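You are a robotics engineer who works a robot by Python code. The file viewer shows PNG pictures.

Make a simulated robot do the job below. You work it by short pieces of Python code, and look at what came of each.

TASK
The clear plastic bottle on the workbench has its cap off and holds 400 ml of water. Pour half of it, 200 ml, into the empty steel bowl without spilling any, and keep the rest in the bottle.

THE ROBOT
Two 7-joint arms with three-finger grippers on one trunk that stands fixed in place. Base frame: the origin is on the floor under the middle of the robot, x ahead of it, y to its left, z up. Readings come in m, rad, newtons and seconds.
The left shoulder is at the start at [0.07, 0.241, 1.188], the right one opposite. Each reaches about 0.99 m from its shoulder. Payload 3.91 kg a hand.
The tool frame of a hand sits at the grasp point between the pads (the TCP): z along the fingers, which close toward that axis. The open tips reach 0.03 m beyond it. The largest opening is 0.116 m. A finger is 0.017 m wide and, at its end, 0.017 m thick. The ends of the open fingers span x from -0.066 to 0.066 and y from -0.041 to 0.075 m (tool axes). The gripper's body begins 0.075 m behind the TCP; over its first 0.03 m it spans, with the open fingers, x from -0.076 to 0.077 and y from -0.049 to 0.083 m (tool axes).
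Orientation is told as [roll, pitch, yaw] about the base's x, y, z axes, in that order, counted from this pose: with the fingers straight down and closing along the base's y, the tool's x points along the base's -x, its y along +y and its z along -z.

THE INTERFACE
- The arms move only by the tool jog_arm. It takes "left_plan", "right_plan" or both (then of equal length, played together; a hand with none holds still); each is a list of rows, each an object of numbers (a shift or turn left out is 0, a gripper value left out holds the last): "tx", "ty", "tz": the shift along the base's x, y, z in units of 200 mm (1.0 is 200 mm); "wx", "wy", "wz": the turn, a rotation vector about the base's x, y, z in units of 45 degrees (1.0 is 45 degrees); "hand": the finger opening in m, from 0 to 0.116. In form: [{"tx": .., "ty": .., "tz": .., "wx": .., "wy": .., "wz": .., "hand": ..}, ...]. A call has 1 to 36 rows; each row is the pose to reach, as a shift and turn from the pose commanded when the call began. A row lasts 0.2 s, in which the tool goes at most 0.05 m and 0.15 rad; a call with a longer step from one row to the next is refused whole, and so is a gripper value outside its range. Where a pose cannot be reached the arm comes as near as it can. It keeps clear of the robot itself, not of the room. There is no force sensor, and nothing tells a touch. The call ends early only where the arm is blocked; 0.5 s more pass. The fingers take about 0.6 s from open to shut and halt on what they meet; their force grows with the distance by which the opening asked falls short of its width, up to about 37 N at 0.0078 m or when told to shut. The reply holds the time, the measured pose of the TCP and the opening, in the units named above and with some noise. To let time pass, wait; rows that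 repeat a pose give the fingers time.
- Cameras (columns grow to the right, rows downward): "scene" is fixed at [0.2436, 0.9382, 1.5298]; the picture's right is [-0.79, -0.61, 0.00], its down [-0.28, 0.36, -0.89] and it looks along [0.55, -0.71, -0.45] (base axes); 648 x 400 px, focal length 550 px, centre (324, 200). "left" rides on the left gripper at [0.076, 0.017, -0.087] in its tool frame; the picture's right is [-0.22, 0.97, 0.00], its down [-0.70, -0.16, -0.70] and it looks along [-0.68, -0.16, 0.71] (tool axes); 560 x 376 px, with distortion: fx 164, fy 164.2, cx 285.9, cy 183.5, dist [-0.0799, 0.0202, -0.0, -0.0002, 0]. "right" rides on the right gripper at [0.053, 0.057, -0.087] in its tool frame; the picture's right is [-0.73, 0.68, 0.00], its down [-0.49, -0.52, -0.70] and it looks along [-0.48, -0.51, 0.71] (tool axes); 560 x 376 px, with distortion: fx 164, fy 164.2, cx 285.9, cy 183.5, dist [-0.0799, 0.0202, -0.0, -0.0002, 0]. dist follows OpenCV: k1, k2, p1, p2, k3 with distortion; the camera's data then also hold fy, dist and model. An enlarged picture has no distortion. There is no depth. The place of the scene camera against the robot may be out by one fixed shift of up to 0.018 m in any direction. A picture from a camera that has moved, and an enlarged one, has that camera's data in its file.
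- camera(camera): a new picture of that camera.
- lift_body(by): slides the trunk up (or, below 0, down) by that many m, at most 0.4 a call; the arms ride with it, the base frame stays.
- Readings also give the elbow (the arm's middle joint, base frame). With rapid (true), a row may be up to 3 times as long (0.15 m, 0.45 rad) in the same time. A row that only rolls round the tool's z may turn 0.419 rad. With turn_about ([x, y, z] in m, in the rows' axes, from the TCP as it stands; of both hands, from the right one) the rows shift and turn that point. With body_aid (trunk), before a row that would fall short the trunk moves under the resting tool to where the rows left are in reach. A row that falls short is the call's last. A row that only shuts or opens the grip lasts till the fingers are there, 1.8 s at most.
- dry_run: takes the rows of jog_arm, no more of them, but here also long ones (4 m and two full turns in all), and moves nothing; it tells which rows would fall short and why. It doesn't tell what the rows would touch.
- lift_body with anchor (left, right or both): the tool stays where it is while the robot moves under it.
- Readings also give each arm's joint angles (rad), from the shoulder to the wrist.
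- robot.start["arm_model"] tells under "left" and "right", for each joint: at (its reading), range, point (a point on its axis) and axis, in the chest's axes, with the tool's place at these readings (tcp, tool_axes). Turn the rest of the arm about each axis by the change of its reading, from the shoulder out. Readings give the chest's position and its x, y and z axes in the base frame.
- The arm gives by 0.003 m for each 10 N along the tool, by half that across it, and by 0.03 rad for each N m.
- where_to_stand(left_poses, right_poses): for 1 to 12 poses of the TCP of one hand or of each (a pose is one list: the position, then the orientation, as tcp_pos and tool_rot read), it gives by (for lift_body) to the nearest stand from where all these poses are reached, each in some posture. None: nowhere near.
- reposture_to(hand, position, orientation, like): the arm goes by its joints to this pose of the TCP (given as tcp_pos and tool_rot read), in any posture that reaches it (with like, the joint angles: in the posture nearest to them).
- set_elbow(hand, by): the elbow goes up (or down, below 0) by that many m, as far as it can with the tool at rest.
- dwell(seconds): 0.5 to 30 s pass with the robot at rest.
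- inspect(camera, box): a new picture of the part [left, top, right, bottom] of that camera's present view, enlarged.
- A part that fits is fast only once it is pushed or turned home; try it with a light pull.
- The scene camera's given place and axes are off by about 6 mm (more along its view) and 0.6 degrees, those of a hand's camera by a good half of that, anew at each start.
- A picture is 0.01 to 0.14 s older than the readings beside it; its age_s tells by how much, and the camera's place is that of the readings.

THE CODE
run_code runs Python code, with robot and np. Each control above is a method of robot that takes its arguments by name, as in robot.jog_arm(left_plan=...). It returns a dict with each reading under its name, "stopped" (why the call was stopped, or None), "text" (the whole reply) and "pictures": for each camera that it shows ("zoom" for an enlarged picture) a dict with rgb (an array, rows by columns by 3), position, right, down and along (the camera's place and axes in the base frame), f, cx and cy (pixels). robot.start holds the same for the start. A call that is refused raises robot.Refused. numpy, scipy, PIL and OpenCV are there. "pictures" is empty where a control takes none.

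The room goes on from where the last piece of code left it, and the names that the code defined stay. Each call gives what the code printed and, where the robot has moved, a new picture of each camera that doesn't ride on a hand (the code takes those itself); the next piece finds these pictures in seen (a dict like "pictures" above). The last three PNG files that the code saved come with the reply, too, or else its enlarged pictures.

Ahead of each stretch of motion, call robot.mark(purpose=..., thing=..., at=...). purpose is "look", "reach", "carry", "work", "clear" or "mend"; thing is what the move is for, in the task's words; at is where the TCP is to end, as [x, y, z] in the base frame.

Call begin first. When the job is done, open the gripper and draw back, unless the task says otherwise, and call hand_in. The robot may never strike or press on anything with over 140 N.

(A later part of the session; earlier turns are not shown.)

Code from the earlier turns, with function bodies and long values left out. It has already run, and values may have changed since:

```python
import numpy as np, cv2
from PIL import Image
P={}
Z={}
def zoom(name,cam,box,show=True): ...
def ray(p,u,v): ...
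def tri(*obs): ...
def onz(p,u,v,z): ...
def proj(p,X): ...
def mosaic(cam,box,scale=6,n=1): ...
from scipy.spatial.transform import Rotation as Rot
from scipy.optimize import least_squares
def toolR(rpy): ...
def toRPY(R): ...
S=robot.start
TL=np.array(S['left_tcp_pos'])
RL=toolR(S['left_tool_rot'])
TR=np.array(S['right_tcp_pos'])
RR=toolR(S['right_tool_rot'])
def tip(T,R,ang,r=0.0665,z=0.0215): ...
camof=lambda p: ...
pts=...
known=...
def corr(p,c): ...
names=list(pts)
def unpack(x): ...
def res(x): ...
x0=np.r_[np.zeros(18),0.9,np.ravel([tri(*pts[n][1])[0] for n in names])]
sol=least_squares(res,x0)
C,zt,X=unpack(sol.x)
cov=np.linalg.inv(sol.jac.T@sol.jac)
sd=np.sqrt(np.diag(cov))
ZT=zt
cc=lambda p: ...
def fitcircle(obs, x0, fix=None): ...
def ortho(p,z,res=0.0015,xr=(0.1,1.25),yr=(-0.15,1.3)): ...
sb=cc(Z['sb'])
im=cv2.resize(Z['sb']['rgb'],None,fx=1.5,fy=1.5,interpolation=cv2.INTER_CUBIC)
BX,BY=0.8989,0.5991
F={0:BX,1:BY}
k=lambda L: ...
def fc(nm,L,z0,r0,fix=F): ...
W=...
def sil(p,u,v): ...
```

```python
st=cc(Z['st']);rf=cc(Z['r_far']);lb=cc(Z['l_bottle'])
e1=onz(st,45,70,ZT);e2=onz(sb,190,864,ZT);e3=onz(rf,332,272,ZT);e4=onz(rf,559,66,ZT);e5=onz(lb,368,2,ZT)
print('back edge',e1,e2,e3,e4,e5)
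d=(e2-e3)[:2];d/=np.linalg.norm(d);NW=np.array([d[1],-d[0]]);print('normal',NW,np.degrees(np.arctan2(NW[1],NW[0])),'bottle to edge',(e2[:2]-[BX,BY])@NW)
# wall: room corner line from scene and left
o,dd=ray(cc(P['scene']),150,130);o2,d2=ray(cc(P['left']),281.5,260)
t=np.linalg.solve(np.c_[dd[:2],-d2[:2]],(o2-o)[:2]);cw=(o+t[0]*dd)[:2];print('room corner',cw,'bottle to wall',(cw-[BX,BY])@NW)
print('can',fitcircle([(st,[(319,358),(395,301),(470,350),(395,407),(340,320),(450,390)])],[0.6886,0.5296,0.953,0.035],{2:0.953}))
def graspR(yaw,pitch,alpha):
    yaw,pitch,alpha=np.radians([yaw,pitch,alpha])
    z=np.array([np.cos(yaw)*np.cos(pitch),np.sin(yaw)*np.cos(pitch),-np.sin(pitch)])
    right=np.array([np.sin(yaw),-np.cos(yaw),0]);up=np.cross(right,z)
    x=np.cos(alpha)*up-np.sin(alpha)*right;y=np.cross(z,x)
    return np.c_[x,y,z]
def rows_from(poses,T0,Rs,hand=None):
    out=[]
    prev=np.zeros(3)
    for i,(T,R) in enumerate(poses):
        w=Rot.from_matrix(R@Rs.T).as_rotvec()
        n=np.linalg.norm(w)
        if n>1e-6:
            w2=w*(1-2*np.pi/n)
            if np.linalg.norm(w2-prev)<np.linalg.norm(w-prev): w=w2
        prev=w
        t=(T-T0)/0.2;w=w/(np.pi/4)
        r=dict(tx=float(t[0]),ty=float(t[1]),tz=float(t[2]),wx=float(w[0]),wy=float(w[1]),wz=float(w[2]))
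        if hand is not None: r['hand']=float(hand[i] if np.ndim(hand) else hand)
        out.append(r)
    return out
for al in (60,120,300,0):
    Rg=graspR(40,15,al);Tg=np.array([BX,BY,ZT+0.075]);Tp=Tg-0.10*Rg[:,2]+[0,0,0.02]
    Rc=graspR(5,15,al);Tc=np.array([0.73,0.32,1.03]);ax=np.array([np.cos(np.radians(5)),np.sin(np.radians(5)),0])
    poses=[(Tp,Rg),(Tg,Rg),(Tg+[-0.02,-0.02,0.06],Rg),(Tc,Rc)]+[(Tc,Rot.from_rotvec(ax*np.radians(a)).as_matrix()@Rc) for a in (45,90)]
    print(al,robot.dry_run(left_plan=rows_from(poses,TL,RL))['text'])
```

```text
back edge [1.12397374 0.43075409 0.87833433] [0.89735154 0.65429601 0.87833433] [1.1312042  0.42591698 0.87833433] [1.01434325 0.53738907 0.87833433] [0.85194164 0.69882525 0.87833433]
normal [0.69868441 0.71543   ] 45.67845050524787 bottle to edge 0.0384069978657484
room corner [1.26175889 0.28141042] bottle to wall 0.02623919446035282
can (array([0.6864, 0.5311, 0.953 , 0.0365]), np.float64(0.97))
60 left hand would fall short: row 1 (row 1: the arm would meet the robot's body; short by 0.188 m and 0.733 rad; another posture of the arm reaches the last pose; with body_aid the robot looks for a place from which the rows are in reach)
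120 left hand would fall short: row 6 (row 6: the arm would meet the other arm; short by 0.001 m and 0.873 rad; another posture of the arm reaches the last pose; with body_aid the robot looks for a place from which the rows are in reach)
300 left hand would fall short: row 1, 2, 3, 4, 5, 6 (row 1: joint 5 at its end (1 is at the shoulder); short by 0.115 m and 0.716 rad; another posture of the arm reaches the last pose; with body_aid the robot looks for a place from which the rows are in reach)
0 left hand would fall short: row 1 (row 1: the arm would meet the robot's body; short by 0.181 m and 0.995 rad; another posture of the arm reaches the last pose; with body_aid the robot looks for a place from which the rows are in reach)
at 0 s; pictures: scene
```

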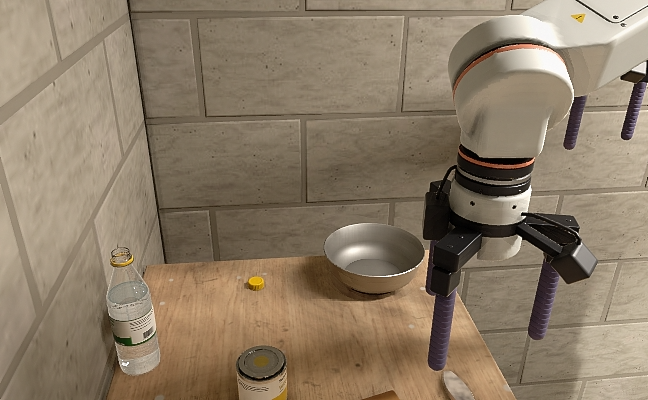

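```python
AM=S['arm_model']
CH=np.array(S['chest position']);CA=np.array(S['chest axes']).T
def fk(q,side='left',ch=None,pts=False):
    m=AM[side];ch=CH if ch is None else ch
    R=np.eye(3);t=np.zeros(3);Pn=[];Ax=[]
    for i in range(7):
        a=np.array(m['axis'][i]);a/=np.linalg.norm(a);p=np.array(m['point'][i])
        Pn.append(R@p+t);Ax.append(R@a)
        Ri=Rot.from_rotvec(a*(q[i]-m['at'][i])).as_matrix()
        t=t+R@(p-Ri@p);R=R@Ri
    T=ch+CA@(R@np.array(m['tcp'])+t);Rt=CA@R@np.array(m['tool_axes']).T
    if pts: return T,Rt,np.array(Pn)@CA.T+ch,np.array(Ax)@CA.T
    return T,Rt
RNG=np.array(AM['left']['range'])
def ik(T,R,q0,it=100,ch=None,qref=None):
    q=np.array(q0,float)
    for _ in range(it):
        t,r,Pn,Ax=fk(q,ch=ch,pts=True)
        e=np.r_[T-t,0.3*Rot.from_matrix(R@r.T).as_rotvec()]
        if np.linalg.norm(e)<2e-4:break
        J=np.r_[np.cross(Ax,t-Pn).T,0.3*Ax.T]
        dq=J.T@np.linalg.solve(J@J.T+1e-4*np.eye(6),e)
        dq*=min(1,0.3/np.abs(dq).max())
        q=np.clip(q+dq,RNG[:,0],RNG[:,1])
    return q,np.linalg.norm(e)
q0=np.array(S['left_joint angles']);print(fk(q0))
from scipy.spatial.transform import Slerp
def interp(keys,n=12):
    out=[]
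    for (T1,R1),(T2,R2) in zip(keys[:-1],keys[1:]):
        w=Rot.from_matrix(R2@R1.T).as_rotvec()
        for s in np.linspace(0,1,n+1)[1:]: out.append((T1+(T2-T1)*s,Rot.from_rotvec(w*s).as_matrix()@R1))
    return out
np.set_printoptions(precision=3,suppress=True,linewidth=170)
rng=np.random.default_rng(0)
for al in (60,120,0,300):
    Rg=graspR(40,15,al);Tg=np.array([BX,BY,ZT+0.075])
    sols=[]
    for i in range(25):
        q,e=ik(Tg,Rg,rng.uniform(RNG[:,0],RNG[:,1]))
        if e<1e-3: sols.append(q)
    print('alpha',al)
    for q in sorted(sols,key=lambda q:np.linalg.norm(q-q0))[:6]: print(q,fk(q,pts=True)[2][3],np.linalg.norm(q-q0).round(2))
```

```text
(array([0.39542521, 0.51772039, 1.18639459]), array([[-1.00001862e+00,  3.21630591e-04,  2.18917739e-03],
       [ 3.11827145e-04,  1.00000094e+00, -6.02285216e-04],
       [-2.18988729e-03, -6.04862639e-04, -1.00001913e+00]]))
alpha 60
[ 1.417 -0.119 -1.332  0.858  0.496  0.069 -1.12 ] [0.437 0.229 1.123] 2.39
[ 1.631  0.001 -0.79   0.858  0.999  0.294 -2.277] [0.442 0.265 1.187] 2.84
[ 1.334 -0.131 -1.519  0.859 -0.674  0.077  0.226] [0.432 0.225 1.099] 3.0
[ 1.772  0.399  0.12   0.858  0.536  0.673 -3.002] [0.413 0.381 1.224] 3.68
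[ 1.772  0.399  0.12   0.858  0.536  0.673 -3.002] [0.413 0.381 1.224] 3.68
[ 1.772  0.399  0.12   0.858  0.536  0.673 -3.002] [0.413 0.381 1.224] 3.68
alpha 120
[ 1.296 -0.131 -1.604  0.858  2.269 -0.106 -1.495] [0.429 0.225 1.088] 2.87
[ 1.369 -0.128 -1.44   0.858 -0.232  0.06   0.764] [0.434 0.226 1.109] 2.98
[ 1.358 -0.129 -1.466  0.858 -0.403  0.064  0.959] [0.433 0.225 1.106] 3.16
[ 1.681  0.601  0.629  0.858  0.26   0.809 -2.282] [0.388 0.434 1.196] 3.67
[ 1.72   0.548  0.475  0.858 -2.4   -0.775  1.355] [0.396 0.421 1.207] 4.49
[ 1.305  0.75   1.585  0.859 -0.161  0.912 -2.759] [0.354 0.47  1.111] 4.64
alpha 0
[ 1.375 -0.127 -1.427  0.858 -0.146  0.059 -1.428] [0.434 0.226 1.111] 2.66
[ 1.396 -0.123 -1.379  0.858  0.206  0.06  -1.827] [0.436 0.227 1.117] 2.68
[ 1.681  0.059 -0.631  0.858 -2.017 -0.366 -0.143] [0.44  0.282 1.202] 3.49
[ 1.611 -0.018 -0.851  0.859 -1.994 -0.266  0.013] [0.442 0.259 1.181] 3.53
[1.705 0.572 0.542 0.859 0.304 0.791 1.959] [0.392 0.427 1.203] 4.18
[1.651 0.631 0.729 0.858 0.21  0.828 1.85 ] [0.384 0.442 1.188] 4.25
alpha 300
[ 1.347 -0.13  -1.49   0.858 -0.544  0.069 -2.022] [0.433 0.225 1.102] 3.07
[ 1.326 -0.131 -1.537  0.858 -0.749  0.083 -1.779] [0.431 0.225 1.096] 3.1
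[ 1.273 -0.13  -1.656  0.859 -1.005  0.127 -1.429] [0.427 0.225 1.081] 3.21
[ 1.393 -0.124 -1.386  0.859  0.157  0.06  -2.818] [0.436 0.227 1.116] 3.23
[ 1.404 -0.122 -1.363  0.858  0.318  0.062 -3.002] [0.436 0.228 1.119] 3.32
[ 1.404 -0.122 -1.363  0.858  0.317  0.062 -3.002] [0.436 0.228 1.119] 3.32
at 0 s; pictures: none, as the robot has not moved
```

```python
r=robot.dry_run(left_plan=rows_from([(TL+[0.05,0,0],RL)],TL,RL));print(r)
def swivel(Pn):
    s,e,w=Pn[1],Pn[3],Pn[5];n=(w-s)/np.linalg.norm(w-s);up=np.array([0,0,1.]);up-=n*(up@n);up/=np.linalg.norm(up);left=np.cross(up,n)
    return np.arctan2((e-s)@left,(e-s)@up)
def iksw(T,R,sw,q0):
    def f(q):
        t,r,Pn,Ax=fk(q,pts=True)
        return np.r_[T-t,0.3*Rot.from_matrix(R@r.T).as_rotvec(),0.05*(swivel(Pn)-sw)]
    s=least_squares(f,q0,method='lm');return s.x,np.linalg.norm(s.fun)
sw0=swivel(fk(q0,pts=True)[2]);print('start swivel',np.degrees(sw0))
def pourR(Rc,yaw,a): return Rot.from_rotvec(np.array([np.cos(np.radians(yaw)),np.sin(np.radians(yaw)),0])*np.radians(a)).as_matrix()@Rc
for al in (60,):
  for gy,gp in ((40,15),(35,20)):
    for swg in (-20,20,60,90):
        Rg=graspR(gy,gp,al);Tg=np.array([BX,BY,ZT+0.078]);Tp=Tg-0.10*Rg[:,2]+[0,0,0.02]
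        Rc=graspR(5,gp,al);Tc=np.array([0.73,0.30,1.02])
        keys=[(TL,RL),(Tp,Rg),(Tg,Rg),(Tc,Rc),(Tc,pourR(Rc,5,88))]
        q=q0.copy();print(al,gy,gp,'swivel',swg)
        for i,(T,R) in enumerate(interp(keys,8)):
            q,e=iksw(T,R,sw0+(np.radians(swg)-sw0)*min(1,(i+1)/8),q)
            if i%8==7: print('  ',q,fk(q,pts=True)[2][3],round(e,4))
```

```text
{'stopped': None, 'text': 'every row is in reach', 'every row is in reach': '', 'pictures': {}}
start swivel -26.20895933560707
60 40 15 swivel -20
   [ 2.047  0.002 -0.387  1.412 -2.252 -0.672  1.084] [0.414 0.254 1.33 ] 0.0
   [ 1.748  0.167 -0.374  0.864 -2.085 -0.48   0.749] [0.434 0.314 1.222] 0.0
   [ 2.336 -0.236 -0.245  2.027 -2.849 -1.123  1.707] [0.354 0.162 1.415] 0.0
   [ 2.212 -0.327 -0.165  1.961 -2.219 -1.401  0.07 ] [0.373 0.127 1.372] 0.0
60 40 15 swivel 20
   [ 2.106  0.457  0.13   1.412 -2.299 -0.993  0.643] [0.375 0.4   1.33 ] 0.0
   [ 1.766  0.461  0.256  0.864 -2.311 -0.717  0.411] [0.406 0.398 1.222] 0.0
   [ 2.375  0.365  0.111  2.027 -2.832 -1.12   0.998] [0.335 0.37  1.415] 0.0
   [ 2.197  0.263  0.214  1.961 -2.375 -1.683 -0.359] [0.381 0.33  1.372] 0.0
60 40 15 swivel 60
   [ 1.84   0.866  0.829  1.412 -2.486 -1.227  0.231] [0.326 0.507 1.235] 0.0
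   [ 1.559  0.7    1.006  0.864 -2.6   -0.871  0.06 ] [0.372 0.458 1.166] 0.0
   [ 2.101  0.93   0.642  2.027 -2.814 -1.13   0.295] [0.289 0.526 1.285] 0.0
   [ 1.882  0.789  0.758  1.961 -2.683 -1.75  -0.895] [0.342 0.488 1.25 ] 0.0
60 40 15 swivel 90
   [ 1.293  0.98   1.665  1.412 -2.692 -1.308 -0.108] [0.296 0.53  1.126] 0.0
   [ 1.268  0.752  1.674  0.864 -2.85  -0.917 -0.227] [0.352 0.47  1.103] 0.0
   [ 1.284  1.138  1.622  2.028 -2.805 -1.142 -0.228] [0.249 0.563 1.137] 0.0
   [ 1.238  0.978  1.546  1.961 -2.975 -1.635 -1.364] [0.292 0.53  1.11 ] 0.0
60 35 20 swivel -20
   [ 2.103  0.031 -0.42   1.442 -2.539 -0.529  1.212] [0.405 0.266 1.349] 0.0
   [ 1.791  0.186 -0.391  0.898 -2.349 -0.329  0.884] [0.43  0.322 1.237] 0.0
   [ 2.374 -0.238 -0.248  2.022 -2.955 -0.974  1.7  ] [0.345 0.161 1.426] 0.0
   [ 2.213 -0.356 -0.145  1.935 -2.097 -1.356 -0.009] [0.37  0.117 1.37 ] 0.0
60 35 20 swivel 20
   [ 2.183  0.491  0.083  1.442 -2.386 -0.798  0.559] [0.358 0.413 1.349] 0.0
   [ 1.817  0.491  0.231  0.899 -2.351 -0.551  0.325] [0.399 0.409 1.237] 0.0
   [ 2.416  0.362  0.109  2.022 -2.817 -0.972  0.915] [0.326 0.369 1.426] 0.0
   [ 2.185  0.228  0.241  1.935 -2.237 -1.719 -0.368] [0.386 0.317 1.37 ] 0.0
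60 35 20 swivel 60
   [ 1.93   0.918  0.775  1.442 -2.457 -1.049  0.075] [0.307 0.521 1.251] 0.0
   [ 1.603  0.743  0.986  0.899 -2.529 -0.73  -0.105] [0.363 0.471 1.179] 0.0
   [ 2.144  0.926  0.639  2.022 -2.693 -1.056  0.185] [0.285 0.525 1.295] 0.0
   [ 1.864  0.742  0.785  1.935 -2.547 -1.866 -0.849] [0.354 0.474 1.249] 0.0
60 35 20 swivel 90
   [ 1.33   1.043  1.669  1.442 -2.59  -1.177 -0.277] [0.28  0.545 1.139] 0.0
   [ 1.29   0.799  1.676  0.899 -2.713 -0.813 -0.421] [0.343 0.484 1.113] 0.0
   [ 1.335  1.136  1.613  2.022 -2.647 -1.148 -0.314] [0.252 0.563 1.145] 0.0
   [ 1.261  0.926  1.526  1.935 -2.877 -1.782 -1.305] [0.307 0.517 1.11 ] 0.0
at 0 s; pictures: scene
```

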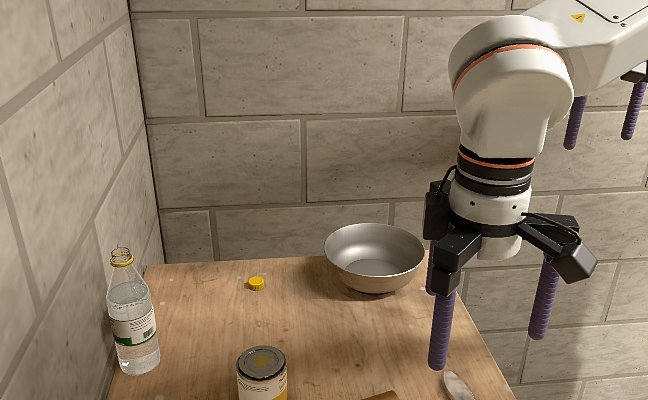

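```python
zoom('l_wall','left',[270,180,450,300])
Z['sw']=mosaic('scene',[0,60,216,400],scale=3); Image.fromarray(Z['sw']['rgb']).save('sw.png')
Z['rw']=zoom('r_wall','right',[480,95,560,175])
```

```text
l_wall (375, 560, 3) {'position': array([0.322, 0.537, 1.271]), 'right': array([ 0.224,  0.975, -0.001]), 'down': array([ 0.696, -0.16 ,  0.7  ]), 'along': array([ 0.682, -0.158, -0.714]), 'f': 471.9, 'cx': 47.5, 'cy': 11.3, 'age_s': 0.022}
r_wall (375, 560, 3) {'position': array([0.38 , 0.108, 1.339]), 'right': array([ 0.732,  0.681, -0.003]), 'down': array([ 0.489, -0.522,  0.699]), 'along': array([ 0.474, -0.513, -0.715]), 'f': 707.5, 'cx': -798.3, 'cy': 414.2, 'age_s': 0.045}
at 0 s; pictures: l_wall.png, sw.png, r_wall.png
```

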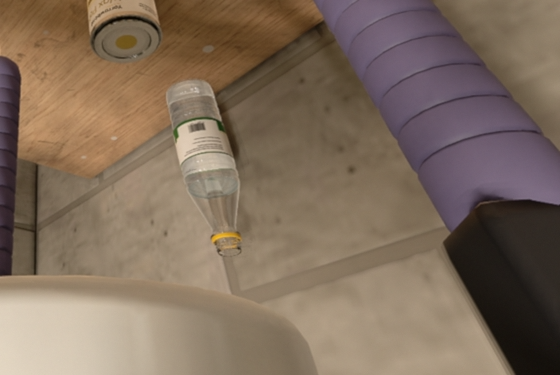

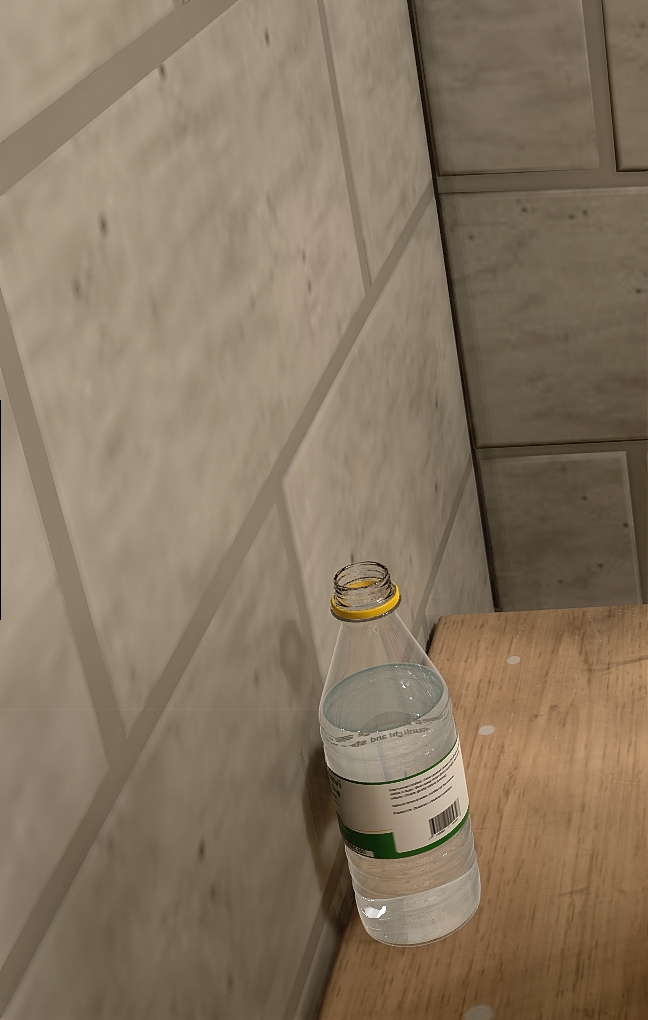

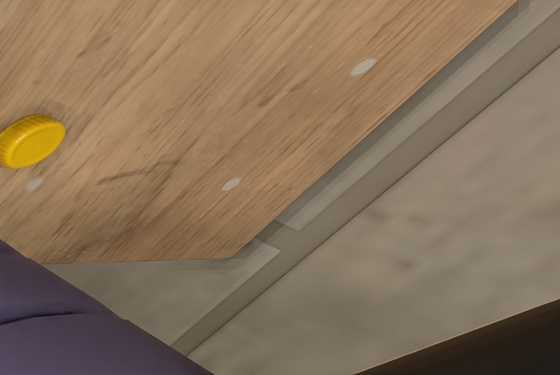

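```python
lw=cc(Z['l_wall']);sw_=cc(Z['sw']);rw=cc(Z['r_wall'])
for nm,o in [('T1',[(lw,238,299),(sw_,277,475)]),('T2',[(lw,455,237),(sw_,122,760)]),('speck',[(lw,353,171),(sw_,201,850)]),('T3',[(lw,101,183),(rw,300,245)]),('corner',[(lw,36,228),(sw_,474,456)])]:
    Xw,e=tri(*o);print(nm,Xw,e,'dist from bottle',(Xw[:2]-[BX,BY])@NW)
def jointpath(qa,qb,n=10):
    for s in np.linspace(0,1,n+1):
        t,r,Pn,Ax=fk(qa+(qb-qa)*s,pts=True);print(round(s,1),t,'z',r[:,2],'x',r[:,0],'elbow',Pn[3],'wrist',Pn[5])
GY,GP=44,10
for al in (0,):
  for swg in (35,60):
    Rg=graspR(GY,GP,al);Tg=np.array([BX,BY,ZT+0.078]);Tp=Tg-0.11*np.r_[NW,0]+[0,0,0.07]
    qp,e=iksw(Tp,Rg,np.radians(swg),np.array([1.7,0.57,0.54,1.3,0.3,0.9,1.96]));print(Tp,qp,e)
    jointpath(q0,qp)
    Rc=graspR(5,GP,al);Tc=np.array([0.73,0.30,1.02])
    keys=[(Tp,Rg),(Tg,Rg),(Tc,Rc),(Tc,pourR(Rc,5,88))];q=qp
    for i,(T,R) in enumerate(interp(keys,8)):
        q,e=iksw(T,R,np.radians(swg),q)
        if i%8==7: print('  ',q,fk(q,pts=True)[2][3],round(e,4))
```

```text
T1 [0.959 0.601 1.124] [0.0027, 0.0027] dist from bottle 0.04384602766900947
T2 [0.791 0.764 1.131] [0.0032, 0.0032] dist from bottle 0.04272777045858647
speck [0.829 0.73  1.047] [0.0001, 0.0001] dist from bottle 0.04488328970493688
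T3 [1.118 0.44  0.896] [0.0024, 0.0024] dist from bottle 0.039396578823391086
corner [1.28  0.279 0.896] [0.0003, 0.0003] dist from bottle 0.03754063510682871
[0.822 0.52  1.026] [2.06  0.582 0.373 1.429 0.153 1.278 1.951] 2.6567609226775844e-16
0.0 [0.395 0.518 1.186] z [ 0.002 -0.001 -1.   ] x [-1.     0.    -0.002] elbow [0.214 0.191 1.527] wrist [0.395 0.518 1.411]
0.1 [0.466 0.53  1.138] z [ 0.069  0.087 -0.994] x [-0.965 -0.247 -0.089] elbow [0.242 0.218 1.516] wrist [0.45  0.51  1.361]
0.2 [0.535 0.531 1.09 ] z [ 0.17   0.152 -0.974] x [-0.854 -0.47  -0.223] elbow [0.269 0.244 1.502] wrist [0.497 0.496 1.309]
0.3 [0.602 0.521 1.048] z [ 0.297  0.192 -0.935] x [-0.659 -0.668 -0.346] elbow [0.293 0.269 1.484] wrist [0.535 0.477 1.258]
0.4 [0.665 0.503 1.014] z [ 0.437  0.214 -0.874] x [-0.384 -0.834 -0.396] elbow [0.314 0.295 1.463] wrist [0.566 0.455 1.211]
0.5 [0.72  0.483 0.993] z [ 0.575  0.23  -0.785] x [-0.061 -0.945 -0.322] elbow [0.332 0.319 1.44 ] wrist [0.591 0.431 1.169]
0.6 [0.767 0.466 0.984] z [ 0.696  0.258 -0.67 ] x [ 0.255 -0.961 -0.104] elbow [0.346 0.344 1.415] wrist [0.611 0.408 1.135]
0.7 [0.803 0.458 0.987] z [ 0.784  0.313 -0.536] x [ 0.489 -0.843  0.224] elbow [0.356 0.367 1.389] wrist [0.627 0.388 1.107]
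0.8 [0.826 0.464 0.998] z [ 0.824  0.405 -0.396] x [ 0.567 -0.582  0.583] elbow [0.363 0.39  1.362] wrist [0.64  0.373 1.087]
0.9 [0.832 0.486 1.013] z [ 0.802  0.534 -0.269] x [ 0.442 -0.227  0.868] elbow [0.366 0.413 1.335] wrist [0.652 0.366 1.073]
1.0 [0.822 0.52  1.026] z [ 0.708  0.684 -0.174] x [0.125 0.121 0.985] elbow [0.364 0.435 1.309] wrist [0.663 0.366 1.065]
   [1.658 0.528 0.544 0.806 0.241 0.918 1.982] [0.401 0.413 1.188] 0.0
   [ 2.282  0.59   0.268  2.025 -0.421  1.253  2.222] [0.328 0.44  1.367] 0.0
   [ 2.145  0.514  0.348  1.98  -0.483  1.665  0.533] [0.363 0.413 1.34 ] 0.0
[0.822 0.52  1.026] [ 1.842  0.823  0.841  1.429 -0.113  1.413  1.621] 5.457467991431475e-16
0.0 [0.395 0.518 1.186] z [ 0.002 -0.001 -1.   ] x [-1.     0.    -0.002] elbow [0.214 0.191 1.527] wrist [0.395 0.518 1.411]
0.1 [0.471 0.519 1.115] z [ 0.036  0.064 -0.997] x [-0.983 -0.179 -0.046] elbow [0.251 0.225 1.512] wrist [0.463 0.505 1.34 ]
0.2 [0.544 0.501 1.045] z [ 0.123  0.094 -0.988] x [-0.924 -0.351 -0.149] elbow [0.284 0.259 1.492] wrist [0.516 0.48  1.267]
0.3 [0.612 0.467 0.984] z [ 0.254  0.088 -0.963] x [-0.804 -0.534 -0.261] elbow [0.312 0.292 1.466] wrist [0.554 0.448 1.201]
0.4 [0.674 0.424 0.94 ] z [ 0.411  0.057 -0.91 ] x [-0.605 -0.73  -0.319] elbow [0.335 0.324 1.436] wrist [0.582 0.411 1.145]
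0.5 [0.731 0.383 0.919] z [ 0.576  0.028 -0.817] x [-0.328 -0.907 -0.263] elbow [0.352 0.355 1.403] wrist [0.601 0.376 1.103]
0.6 [0.78  0.355 0.92 ] z [ 0.728  0.036 -0.685] x [-0.011 -0.998 -0.063] elbow [0.362 0.385 1.369] wrist [0.617 0.347 1.074]
0.7 [0.819 0.353 0.94 ] z [ 0.842  0.108 -0.528] x [ 0.278 -0.927  0.253] elbow [0.365 0.415 1.334] wrist [0.63  0.329 1.059]
0.8 [0.843 0.382 0.97 ] z [ 0.892  0.255 -0.373] x [ 0.442 -0.664  0.603] elbow [0.362 0.443 1.3  ] wrist [0.643 0.325 1.054]
0.9 [0.846 0.441 1.002] z [ 0.852  0.461 -0.247] x [ 0.399 -0.267  0.877] elbow [0.353 0.47  1.268] wrist [0.654 0.337 1.057]
1.0 [0.822 0.52  1.026] z [ 0.708  0.684 -0.174] x [0.125 0.121 0.985] elbow [0.337 0.496 1.239] wrist [0.663 0.366 1.065]
   [ 1.51   0.652  1.027  0.806 -0.037  0.986  1.748] [0.381 0.443 1.151] 0.0
   [ 2.052  0.93   0.649  2.025 -0.445  1.211  1.821] [0.293 0.526 1.274] 0.0
   [ 1.901  0.835  0.731  1.98  -0.653  1.631  0.186] [0.329 0.501 1.25 ] 0.0
at 0 s; pictures: none, as the robot has not moved
```

```python
GY,GP=49,10
Rg=graspR(GY,GP,0)
HC=0.078;Z0=0.007;LAT=0.0135
Tg=np.array([BX,BY,ZT+HC])-Rg[:,2]*Z0-Rg[:,1]*LAT
fw=np.array([np.cos(np.radians(GY)),np.sin(np.radians(GY)),0])
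CAN=np.array([0.6864,0.5311])
def body(T,R,op=0.116):
    r=op/2+0.0085;B=[]
    for a in (90,210,330):
        u=np.array([np.cos(np.radians(a)),np.sin(np.radians(a)),0])
        for z in np.linspace(-0.075,0.0215,8): B.append((u*r+[0,0,z],0.0085))
        for z in (-0.085,-0.1): B.append((u*0.07+[0,0,z],0.017))
    B.append((np.array([0.086,0.019,-0.1]),0.022))
    for z,rr in ((-0.11,0.04),(-0.14,0.04),(-0.18,0.045),(-0.225,0.057)):B.append((np.array([0,0,z]),rr))
    return np.array([T+R@b for b,_ in B]),np.array([b for _,b in B])
def cyl(Q,c,r,top):
    a=np.maximum(np.linalg.norm(Q[:,:2]-c,axis=1)-r,0);b=np.maximum(Q[:,2]-top,0);return np.hypot(a,b)
def clear(T,R,op=0.116):
    Q,r=body(T,R,op)
    return dict(table=(Q[:,2]-r-ZT).min(),can=(cyl(Q,CAN,0.0365,0.955)-r).min(),bottle=(np.minimum(cyl(Q,[BX,BY],0.032,ZT+0.14),cyl(Q,[BX,BY],0.02,ZT+0.213))-r).min(),wall=(0.043-(Q[:,:2]-[BX,BY])@NW-r).min(),bowl=(cyl(Q,[0.738,0.16],0.1,0.95)-r).min())
fmt=lambda d:' '.join(f'{k}={v:.3f}' for k,v in d.items())
print(Tg,fmt(clear(Tg,Rg,0.108)))
Tp=Tg-0.12*fw+[0,0,0.125]
qp,e=iksw(Tp,Rg,np.radians(35),np.array([2.06,0.58,0.37,1.43,0.15,1.28,1.95]));print(Tp,qp,e)
for s in np.linspace(0,1,11):
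    t,r=fk(q0+(qp-q0)*s);u=(Tp-TL)/np.linalg.norm(Tp-TL);print(round(s,1),t,round(np.linalg.norm(np.cross(t-TL,u)),3),fmt(clear(t,r)))
```

```text
[0.884 0.603 0.958] table=0.014 can=0.027 bottle=0.004 wall=0.013 bowl=0.125
[0.805 0.512 1.083] [2.184 0.557 0.356 1.496 0.264 1.375 1.839] 3.715535241336294e-16
0.0 [0.395 0.518 1.186] 0.0 table=0.278 can=0.283 bottle=0.438 wall=0.386 bowl=0.387
0.1 [0.467 0.529 1.141] 0.029 table=0.225 can=0.198 bottle=0.349 wall=0.349 bowl=0.346
0.2 [0.538 0.53  1.1  ] 0.051 table=0.176 can=0.136 bottle=0.269 wall=0.287 bowl=0.303
0.3 [0.605 0.521 1.065] 0.066 table=0.140 can=0.095 bottle=0.201 wall=0.235 bowl=0.236
0.4 [0.668 0.504 1.04 ] 0.075 table=0.113 can=0.044 bottle=0.148 wall=0.198 bowl=0.190
0.5 [0.722 0.486 1.027] 0.079 table=0.086 can=0.009 bottle=0.113 wall=0.173 bowl=0.158
0.6 [0.767 0.471 1.026] 0.076 table=0.074 can=0.037 bottle=0.093 wall=0.159 bowl=0.129
0.7 [0.799 0.464 1.036] 0.067 table=0.082 can=0.090 bottle=0.084 wall=0.153 bowl=0.141
0.8 [0.818 0.468 1.051] 0.051 table=0.109 can=0.095 bottle=0.081 wall=0.151 bowl=0.125
0.9 [0.82  0.485 1.069] 0.029 table=0.141 can=0.082 bottle=0.082 wall=0.134 bowl=0.144
1.0 [0.805 0.512 1.083] 0.0 table=0.135 can=0.074 bottle=0.084 wall=0.133 bowl=0.142
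at 0 s; pictures: none, as the robot has not moved
```

```python
for back,up,swg,gp in [(0.12,0.16,35,10),(0.12,0.16,20,10),(0.12,0.19,25,10),(0.14,0.18,25,10),(0.12,0.16,20,5),(0.13,0.20,30,10),(0.10,0.17,22,10)]:
    Tp=Tg-back*fw+[0,0,up];Rp=graspR(GY,gp,0)
    qp,e=iksw(Tp,Rp,np.radians(swg),np.array([2.06,0.58,0.37,1.43,0.15,1.28,1.95]))
    cl=[clear(*fk(q0+(qp-q0)*s)) for s in np.linspace(0,1,31)]
    print(back,up,swg,gp,Tp,qp,fmt({k:min(c[k] for c in cl) for k in cl[0]}))
# could plain rows do it?
Tp=Tg-0.12*fw+[0,0,0.16];qp,e=iksw(Tp,Rg,np.radians(20),qp)
path=[(TL+(Tp-TL)*s,fk(q0+(qp-q0)*s)[1]) for s in np.linspace(0,1,13)[1:]]
Rc=graspR(10,GP,0);Tc=np.array([0.71,0.30,1.02])
path+=[(Tg-0.06*fw+[0,0,0.02],Rg),(Tg,Rg),(Tg-0.03*fw+[0,0,0.06],Rg),(Tc,Rc),(Tc,pourR(Rc,10,45)),(Tc,pourR(Rc,10,90))]
print(robot.dry_run(left_plan=rows_from(path,TL,RL))['text'])
```

```text
0.12 0.16 35 10 [0.805 0.512 1.118] [2.253 0.553 0.343 1.507 0.314 1.354 1.797] table=0.097 can=0.024 bottle=0.090 wall=0.131 bowl=0.145
0.12 0.16 20 10 [0.805 0.512 1.118] [2.301 0.375 0.134 1.507 0.494 1.205 1.991] table=0.127 can=0.052 bottle=0.092 wall=0.127 bowl=0.172
0.12 0.19 25 10 [0.805 0.512 1.148] [2.344 0.429 0.193 1.511 0.481 1.233 1.886] table=0.137 can=0.061 bottle=0.092 wall=0.129 bowl=0.183
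0.14 0.18 25 10 [0.792 0.497 1.138] [2.355 0.422 0.197 1.574 0.453 1.287 1.906] table=0.129 can=0.052 bottle=0.106 wall=0.146 bowl=0.170
0.12 0.16 20 5 [0.805 0.512 1.118] [2.268 0.376 0.14  1.51  0.369 1.304 2.023] table=0.121 can=0.046 bottle=0.088 wall=0.131 bowl=0.155
0.13 0.2 30 10 [0.799 0.505 1.158] [2.361 0.484 0.26  1.543 0.43  1.301 1.811] table=0.132 can=0.057 bottle=0.097 wall=0.139 bowl=0.177
0.1 0.17 22 10 [0.819 0.527 1.128] [2.285 0.407 0.158 1.442 0.501 1.172 1.943] table=0.131 can=0.056 bottle=0.078 wall=0.110 bowl=0.182
left hand would fall short: row 9, 10, 11, 12, 13, 14, 15, 16, 17, 18 (row 9: the arm would meet the robot's body; short by 0.012 m and 0.122 rad; another posture of the arm reaches the last pose; with body_aid the robot looks for a place from which the rows are in reach)
at 0 s; pictures: scene
```

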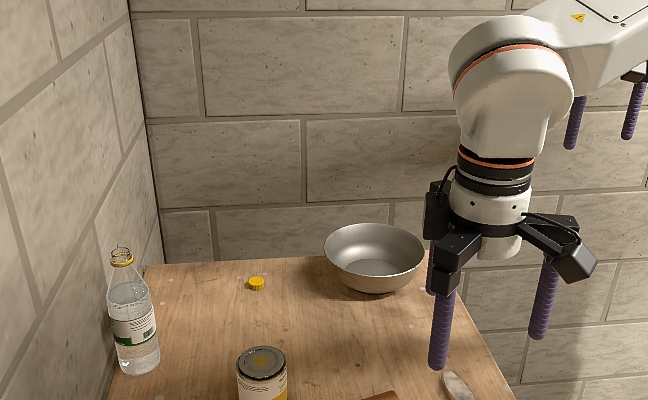

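```python
Tp=Tg-0.12*fw+[0,0,0.18]
qp,e=iksw(Tp,Rg,np.radians(23),qp);print(Tp,qp,toRPY(Rg),min(fk(q0+(qp-q0)*s)[0][2] for s in np.linspace(0,1,31)))
robot.mark(purpose='reach',thing='clear plastic bottle',at=[float(v) for v in Tg])
try:
    r=robot.reposture_to(hand='left',position=[float(v) for v in Tp],orientation=[float(v) for v in toRPY(Rg)],like=[float(v) for v in qp])
    print(r['text']);last=r
    P['l1']=robot.camera(camera='left')['pictures']['left']
    Image.fromarray(P['l1']['rgb']).resize((1120,752),Image.LANCZOS).save('l1.png')
except robot.Refused as e: print('refused',e)
```

```text
[0.805 0.512 1.138] [2.332 0.407 0.169 1.51  0.489 1.22  1.925] [-0.     1.396 -2.286] 1.083991455585548
clock: 6.8
left_tcp_pos: [0.805, 0.5128, 1.1364]
left_tool_rot: [-0.008, 1.396, -2.295]
left_opening: 0.116
left_joint angles: [2.342, 0.417, 0.176, 1.529, 0.471, 1.239, 1.918]
left_elbow: [0.3358, 0.3868, 1.4034]
right_tcp_pos: [0.4316, 0.0501, 1.2523]
right_tool_rot: [-0.003, 0.002, -0.001]
right_opening: 0.116
right_joint angles: [2.414, 0.314, 1.398, 1.726, 1.754, 1.913, -2.419]
right_elbow: [0.3156, -0.3242, 1.4527]
trunk travel left (down, up): [-0.725, 0.115]
chest position: [0.004, 0.0014, 1.1876]
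chest axes: [[1.0, 0.0, -0.0041], [0.0, 1.0, -0.0011], [0.0041, 0.0011, 1.0]]
at 7 s; pictures: scene, l1.png
```

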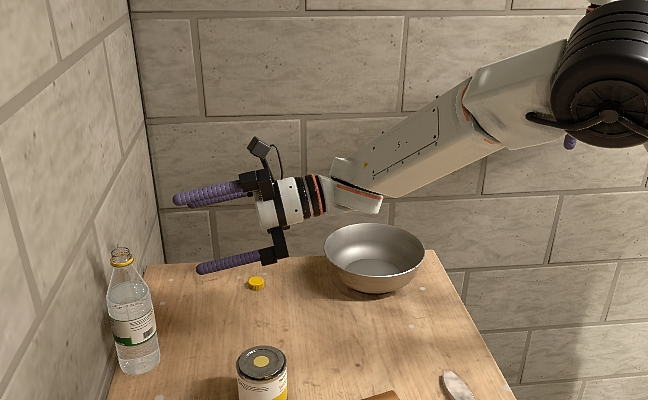

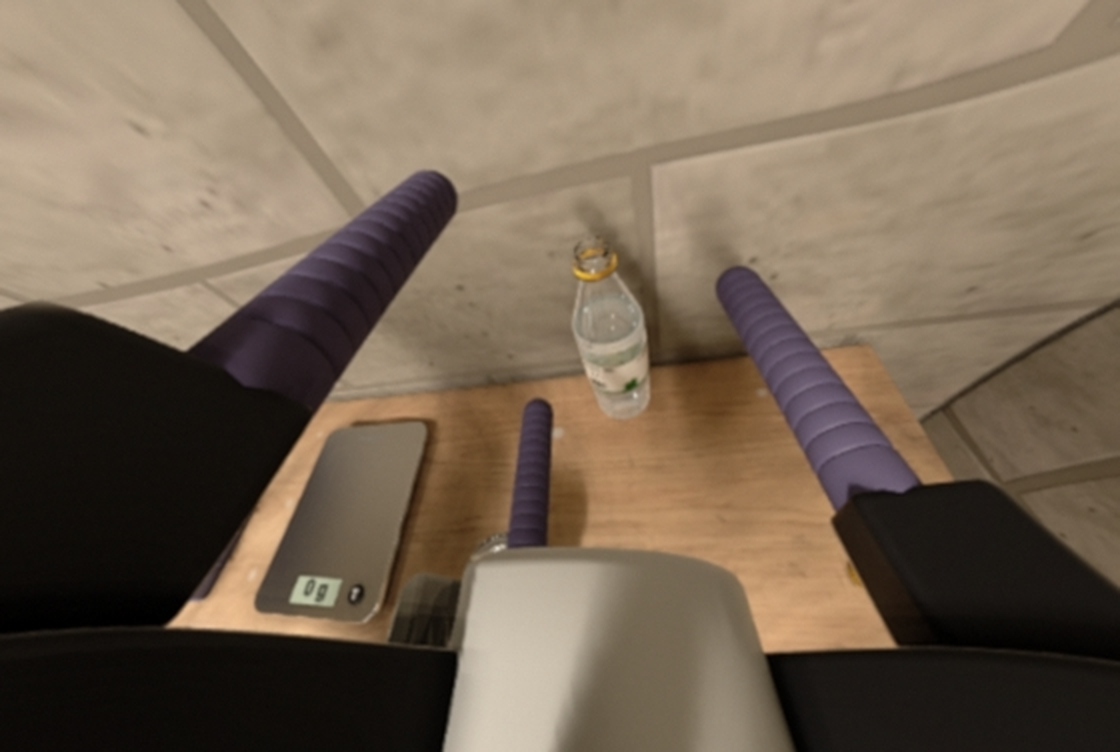

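```python
T1=np.array(last['left_tcp_pos']);R1=toolR(last['left_tool_rot'])
zoom('l1_bottle','left',[235,112,375,215])
zoom('l1_wall','left',[150,60,400,228])
Z['s1']=mosaic('scene',[165,175,265,285],scale=6); Image.fromarray(Z['s1']['rgb']).save('s1.png')
```

```text
l1_bottle (375, 560, 3) {'position': array([0.773, 0.446, 1.226]), 'right': array([ 0.709, -0.669, -0.222]), 'down': array([-0.653, -0.504, -0.566]), 'along': array([ 0.266,  0.546, -0.794]), 'f': 578.9, 'cx': 208.5, 'cy': 261.5, 'age_s': 0.047}
l1_wall (375, 560, 3) {'position': array([0.773, 0.446, 1.226]), 'right': array([ 0.709, -0.669, -0.222]), 'down': array([-0.653, -0.504, -0.566]), 'along': array([ 0.266,  0.546, -0.794]), 'f': 341.5, 'cx': 305.0, 'cy': 277.3, 'age_s': 0.047}
at 7 s; pictures: l1_bottle.png, l1_wall.png, s1.png
```

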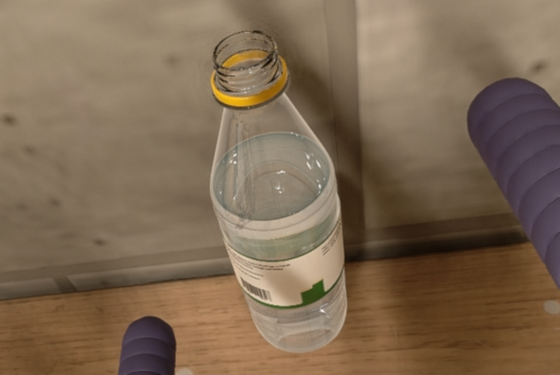

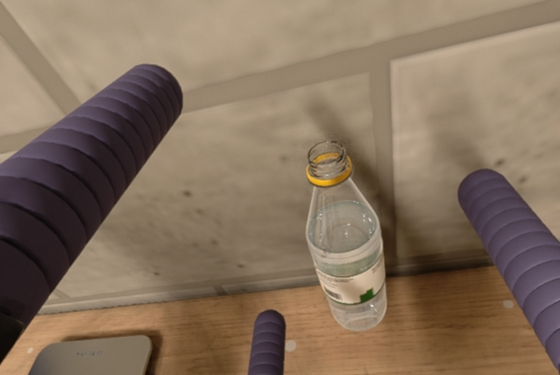

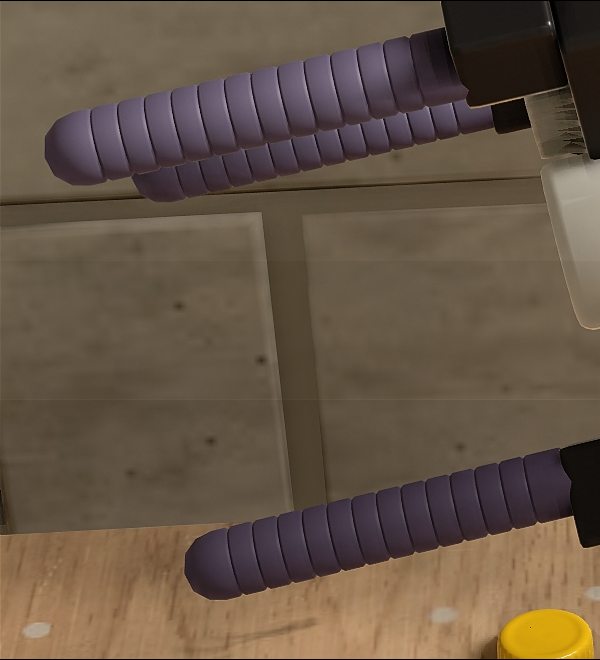

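```python
def corrL(p,c):
    q=dict(p);B=np.c_[p['right'],p['down'],p['along']];R=Rot.from_rotvec(B@c[3:]).as_matrix()
    q['position']=p['position']+B@c[:3]
    for k in('right','down','along'): q[k]=R@p[k]
    return q
def grp(p):
    if abs(p['position'][1]-0.9382)<1e-3: return 's'
    if p['position'][1]<0.15: return 'r'
    return 'l0' if p['position'][0]<0.4 else 'l1'
pts['F'][1].append((Z['l1_wall'],291,345)) if len(pts['F'][1])<3 else None
if len(pts['B'][1])<4:
    pts['B'][1].append((Z['l1_bottle'],553,307));pts['mouth'][1].append((Z['l1_bottle'],244.5,50.5))
    pts['speck']=(0,[(Z['l_wall'],353,171),(Z['sw'],201,850),(Z['l1_wall'],186,193)])
    pts['T1']=(0,[(Z['l_wall'],238,299),(Z['sw'],277,475),(Z['l1_wall'],378,56)])
    known+=[(tip(T1,R1,330),Z['s1'],82,148),(tip(T1,R1,210),Z['s1'],220,565),(tip(T1,R1,90),Z['l1_bottle'],512,122),(tip(T1,R1,210),Z['l1_bottle'],148,343)]
names=list(pts)
def unpack(x): return {'s':x[0:6],'l':x[6:12],'r':x[12:18],'l0':x[18:24],'l1':x[24:30]},x[30],x[31:].reshape(-1,3)
def cpic(p,C,rel=False):
    g=grp(p)
    if g in 'sr': return corr(p,C[g])
    q=corrL(p,C['l'])
    return q if rel else corr(q,C[g])
def res(x):
    C,zt,X=unpack(x);r=[]
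    r+=list(C['s'][:3]/0.012)+list(C['s'][3:]/0.008)
    for k in 'lr': r+=list(C[k][:3]/0.003)+list(C[k][3:]/0.006)
    for k in ('l0','l1'): r+=list(C[k][:3]/0.0006)+list(C[k][3:]/0.002)
    for n,Xi in zip(names,X):
        if pts[n][0]: r.append((Xi[2]-zt)/0.0005)
        for p,u,v in pts[n][1]:
            r+=list((proj(cpic(p,C),Xi)[0]-[u,v])/(1.0+p['f']*0.0003)/(3 if n=='T1' else 1))
    for Xi,p,u,v in known:
        d=np.linalg.norm(Xi-p['position'])
        r+=list((proj(cpic(p,C,True),Xi)[0]-[u,v])/(p['f']*0.0008/d))
    return np.array(r)
x0=np.r_[np.zeros(30),0.88,np.ravel([tri(*pts[n][1])[0] for n in names])]
sol=least_squares(res,x0);C,zt,X=unpack(sol.x)
np.set_printoptions(precision=4)
print(C,zt,np.sqrt(np.mean(sol.fun**2)),np.abs(sol.fun).max())
sd=np.sqrt(np.diag(np.linalg.inv(sol.jac.T@sol.jac)));print('sd zt',sd[30])
for n,Xi,s in zip(names,X,sd[31:].reshape(-1,3)):print(n,Xi.round(4),s.round(4))
XX=dict(zip(names,X));print('wall',[(XX[n][:2]-XX['mouth'][:2])@NW for n in('speck','T1')])
cc=lambda p:cpic(p,C)
l1b=cc(Z['l1_bottle']);sb=cc(Z['sb'])
print('water',fitcircle([(sb,k(W)),(l1b,[(216,180),(270,131),(332,175),(275,221),(235,142),(315,205)])],[BX,BY,1.018,0.03]))
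print('base',fitcircle([(sb,k([(385,1205),(440,1232),(510,1239),(600,1218),(680,1170),(715,1120)])),(l1b,[(270,343),(297,352),(330,342)])],[BX,BY,0.88,0.03]))
Rc=graspR(10,GP,0);Tc=np.array([0.71,0.30,1.02])
path=[(Tg-0.06*fw+[0,0,0.02],Rg),(Tg,Rg),(Tg-0.03*fw+[0,0,0.06],Rg),(Tc,Rc),(Tc,pourR(Rc,10,45)),(Tc,pourR(Rc,10,92))]
print(robot.dry_run(left_plan=rows_from(path,Tp,Rg))['text'])
```

```text
{'s': array([ 0.0014,  0.0155, -0.0034, -0.0052,  0.0104,  0.0103]), 'l': array([-0.001 ,  0.0011, -0.004 , -0.0007, -0.0054,  0.0064]), 'r': array([-0.0014, -0.0006, -0.0012,  0.0055,  0.0031,  0.0026]), 'l0': array([-0.0004,  0.    , -0.    ,  0.0002,  0.0019, -0.0013]), 'l1': array([ 0.    , -0.0004,  0.0001, -0.0012,  0.001 , -0.0008])} 0.8783096995174576 0.5565253377823152 1.3878818434771523
sd zt 0.0012482848826183258
A [1.0444 0.4252 0.8782] [0.0018 0.0009 0.0013]
B [0.9962 0.4832 0.8784] [0.0015 0.0008 0.0013]
s1 [0.9455 0.3335 0.8784] [0.0017 0.001  0.0013]
s2 [0.9137 0.2914 0.8783] [0.0016 0.001  0.0013]
C [0.6369 0.1306 0.8783] [0.0011 0.0015 0.0013]
D [0.5968 0.2437 0.8783] [0.0009 0.001  0.0013]
E [0.6157 0.3833 0.8783] [0.0011 0.0012 0.0013]
F [0.8095 0.6287 0.8785] [0.0012 0.0008 0.0013]
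cor2 [ 0.6922 -0.0147  0.8782] [0.0016 0.0019 0.0013]
can [0.6872 0.5305 0.9522] [0.0018 0.0014 0.0021]
mouth [0.8952 0.6013 1.0911] [0.0009 0.0006 0.0007]
cap [0.8974 0.3318 0.8896] [0.0016 0.001  0.0015]
speck [0.827  0.7312 1.0466] [0.0011 0.0008 0.0009]
T1 [0.9545 0.6031 1.1245] [0.0027 0.0017 0.0018]
wall [np.float64(0.045226276471826886), np.float64(0.04272772715826916)]
water (array([0.8957, 0.6014, 1.0187, 0.0294]), np.float64(1.78))
base (array([0.8952, 0.602 , 0.8801, 0.0311]), np.float64(1.1))
every row is in reach
at 7 s; pictures: scene
```

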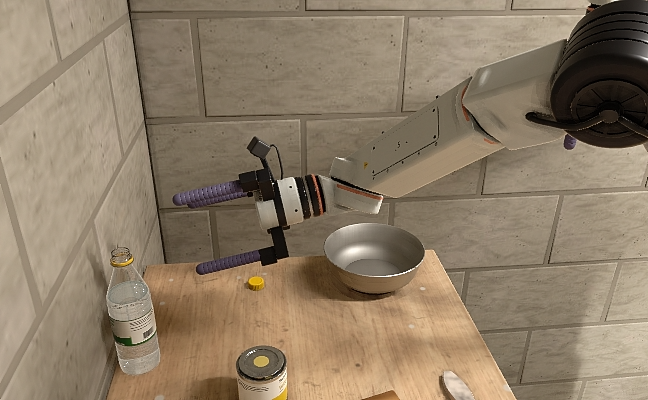

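```python
BX,BY=0.8954,0.6015;ZT=0.8783
CMD=[Tp.copy(),Rg.copy()]
def ease(n):
    s=np.arange(1,n+1)/n;return s*s*(3-2*s)
def bez(Pts,s):
    Pts=[np.array(p,float) for p in Pts]
    while len(Pts)>1: Pts=[a+(b-a)*s for a,b in zip(Pts[:-1],Pts[1:])]
    return Pts[0]
def play(poses,hand=None):
    global last
    r=robot.jog_arm(left_plan=rows_from(poses,CMD[0],CMD[1],hand))
    CMD[0],CMD[1]=poses[-1][0].copy(),poses[-1][1].copy();last=r
    T=np.array(r['left_tcp_pos']);R=toolR(r['left_tool_rot'])
    print('t',r['clock'],'stopped',r['stopped'],'T',T,'err',T-CMD[0],'roterr',Rot.from_matrix(R@CMD[1].T).as_rotvec(),'open',r['left_opening'],'q',r['left_joint angles'],'elbow',r['left_elbow'])
    return r
def look(name,cam='left'):
    P[name]=robot.camera(camera=cam)['pictures'][cam]
    im=Image.fromarray(P[name]['rgb']);im.resize((im.width*2,im.height*2),Image.LANCZOS).save(name+'.png');return P[name]
Tg=np.array([BX,BY,ZT+HC])-Rg[:,2]*Z0-Rg[:,1]*LAT
To=Tg-Rg[:,1]*0.002+[0,0,0.002]
ctrl=[Tp,Tp+0.035*fw+[0,0,-0.08],To-0.07*fw+[0,0,0.02],To]
poses=[(bez(ctrl,s),Rg) for s in ease(13)]
for T,R in poses: print(T,fmt(clear(T,R)))
```

```text
[0.8066 0.5135 1.1335] table=0.186 can=0.121 bottle=0.093 wall=0.130 bowl=0.188
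[0.8096 0.5171 1.1223] table=0.175 can=0.110 bottle=0.087 wall=0.126 bowl=0.178
[0.8139 0.5224 1.1054] table=0.158 can=0.093 bottle=0.074 wall=0.119 bowl=0.165
[0.8189 0.5289 1.0843] table=0.137 can=0.073 bottle=0.063 wall=0.111 bowl=0.149
[0.8244 0.5364 1.061 ] table=0.114 can=0.051 bottle=0.054 wall=0.101 bowl=0.133
[0.8304 0.5448 1.0374] table=0.090 can=0.030 bottle=0.042 wall=0.091 bowl=0.120
[0.8372 0.5543 1.0153] table=0.068 can=0.016 bottle=0.034 wall=0.080 bowl=0.111
[0.845  0.5647 0.9963] table=0.049 can=0.012 bottle=0.025 wall=0.067 bowl=0.107
[0.8537 0.5759 0.9813] table=0.034 can=0.017 bottle=0.016 wall=0.053 bowl=0.109
[0.8627 0.587  0.9707] table=0.023 can=0.025 bottle=0.009 wall=0.039 bowl=0.114
[0.8709 0.5968 0.964 ] table=0.017 can=0.027 bottle=0.008 wall=0.026 bowl=0.121
[0.8769 0.6038 0.9606] table=0.013 can=0.025 bottle=0.008 wall=0.017 bowl=0.127
[0.8792 0.6065 0.9595] table=0.012 can=0.023 bottle=0.008 wall=0.013 bowl=0.129
at 7 s; pictures: none, as the robot has not moved
```

```python
ctrl=[Tp,Tp+0.055*fw+[0,0,-0.06],To-0.04*fw+[0,0,0.035],To]
poses=[(bez(ctrl,s),Rg) for s in ease(13)]
cl=[clear(T,R) for T,R in poses];mn={k_:min(c[k_] for c in cl) for k_ in cl[0]};print(fmt(mn))
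assert mn['can']>0.018 and mn['bottle']>0.006
robot.mark(purpose='reach',thing='clear plastic bottle',at=[float(v) for v in Tg])
play(poses);look('l2')
Z['s2']=mosaic('scene',[80,238,300,400],scale=4); Image.fromarray(Z['s2']['rgb']).save('s2.png')
```

```text
table=0.012 can=0.021 bottle=0.008 wall=0.013 bowl=0.122
t 10.2 stopped None T [0.8788 0.6069 0.9593] err [-0.0004  0.0004 -0.0002] roterr [0.0007 0.0012 0.0013] open 0.116 q [1.754, 0.459, 0.304, 0.901, 0.405, 0.991, 2.056] elbow [0.4046, 0.3962, 1.2182]
at 10 s; pictures: scene, l2.png, s2.png
```

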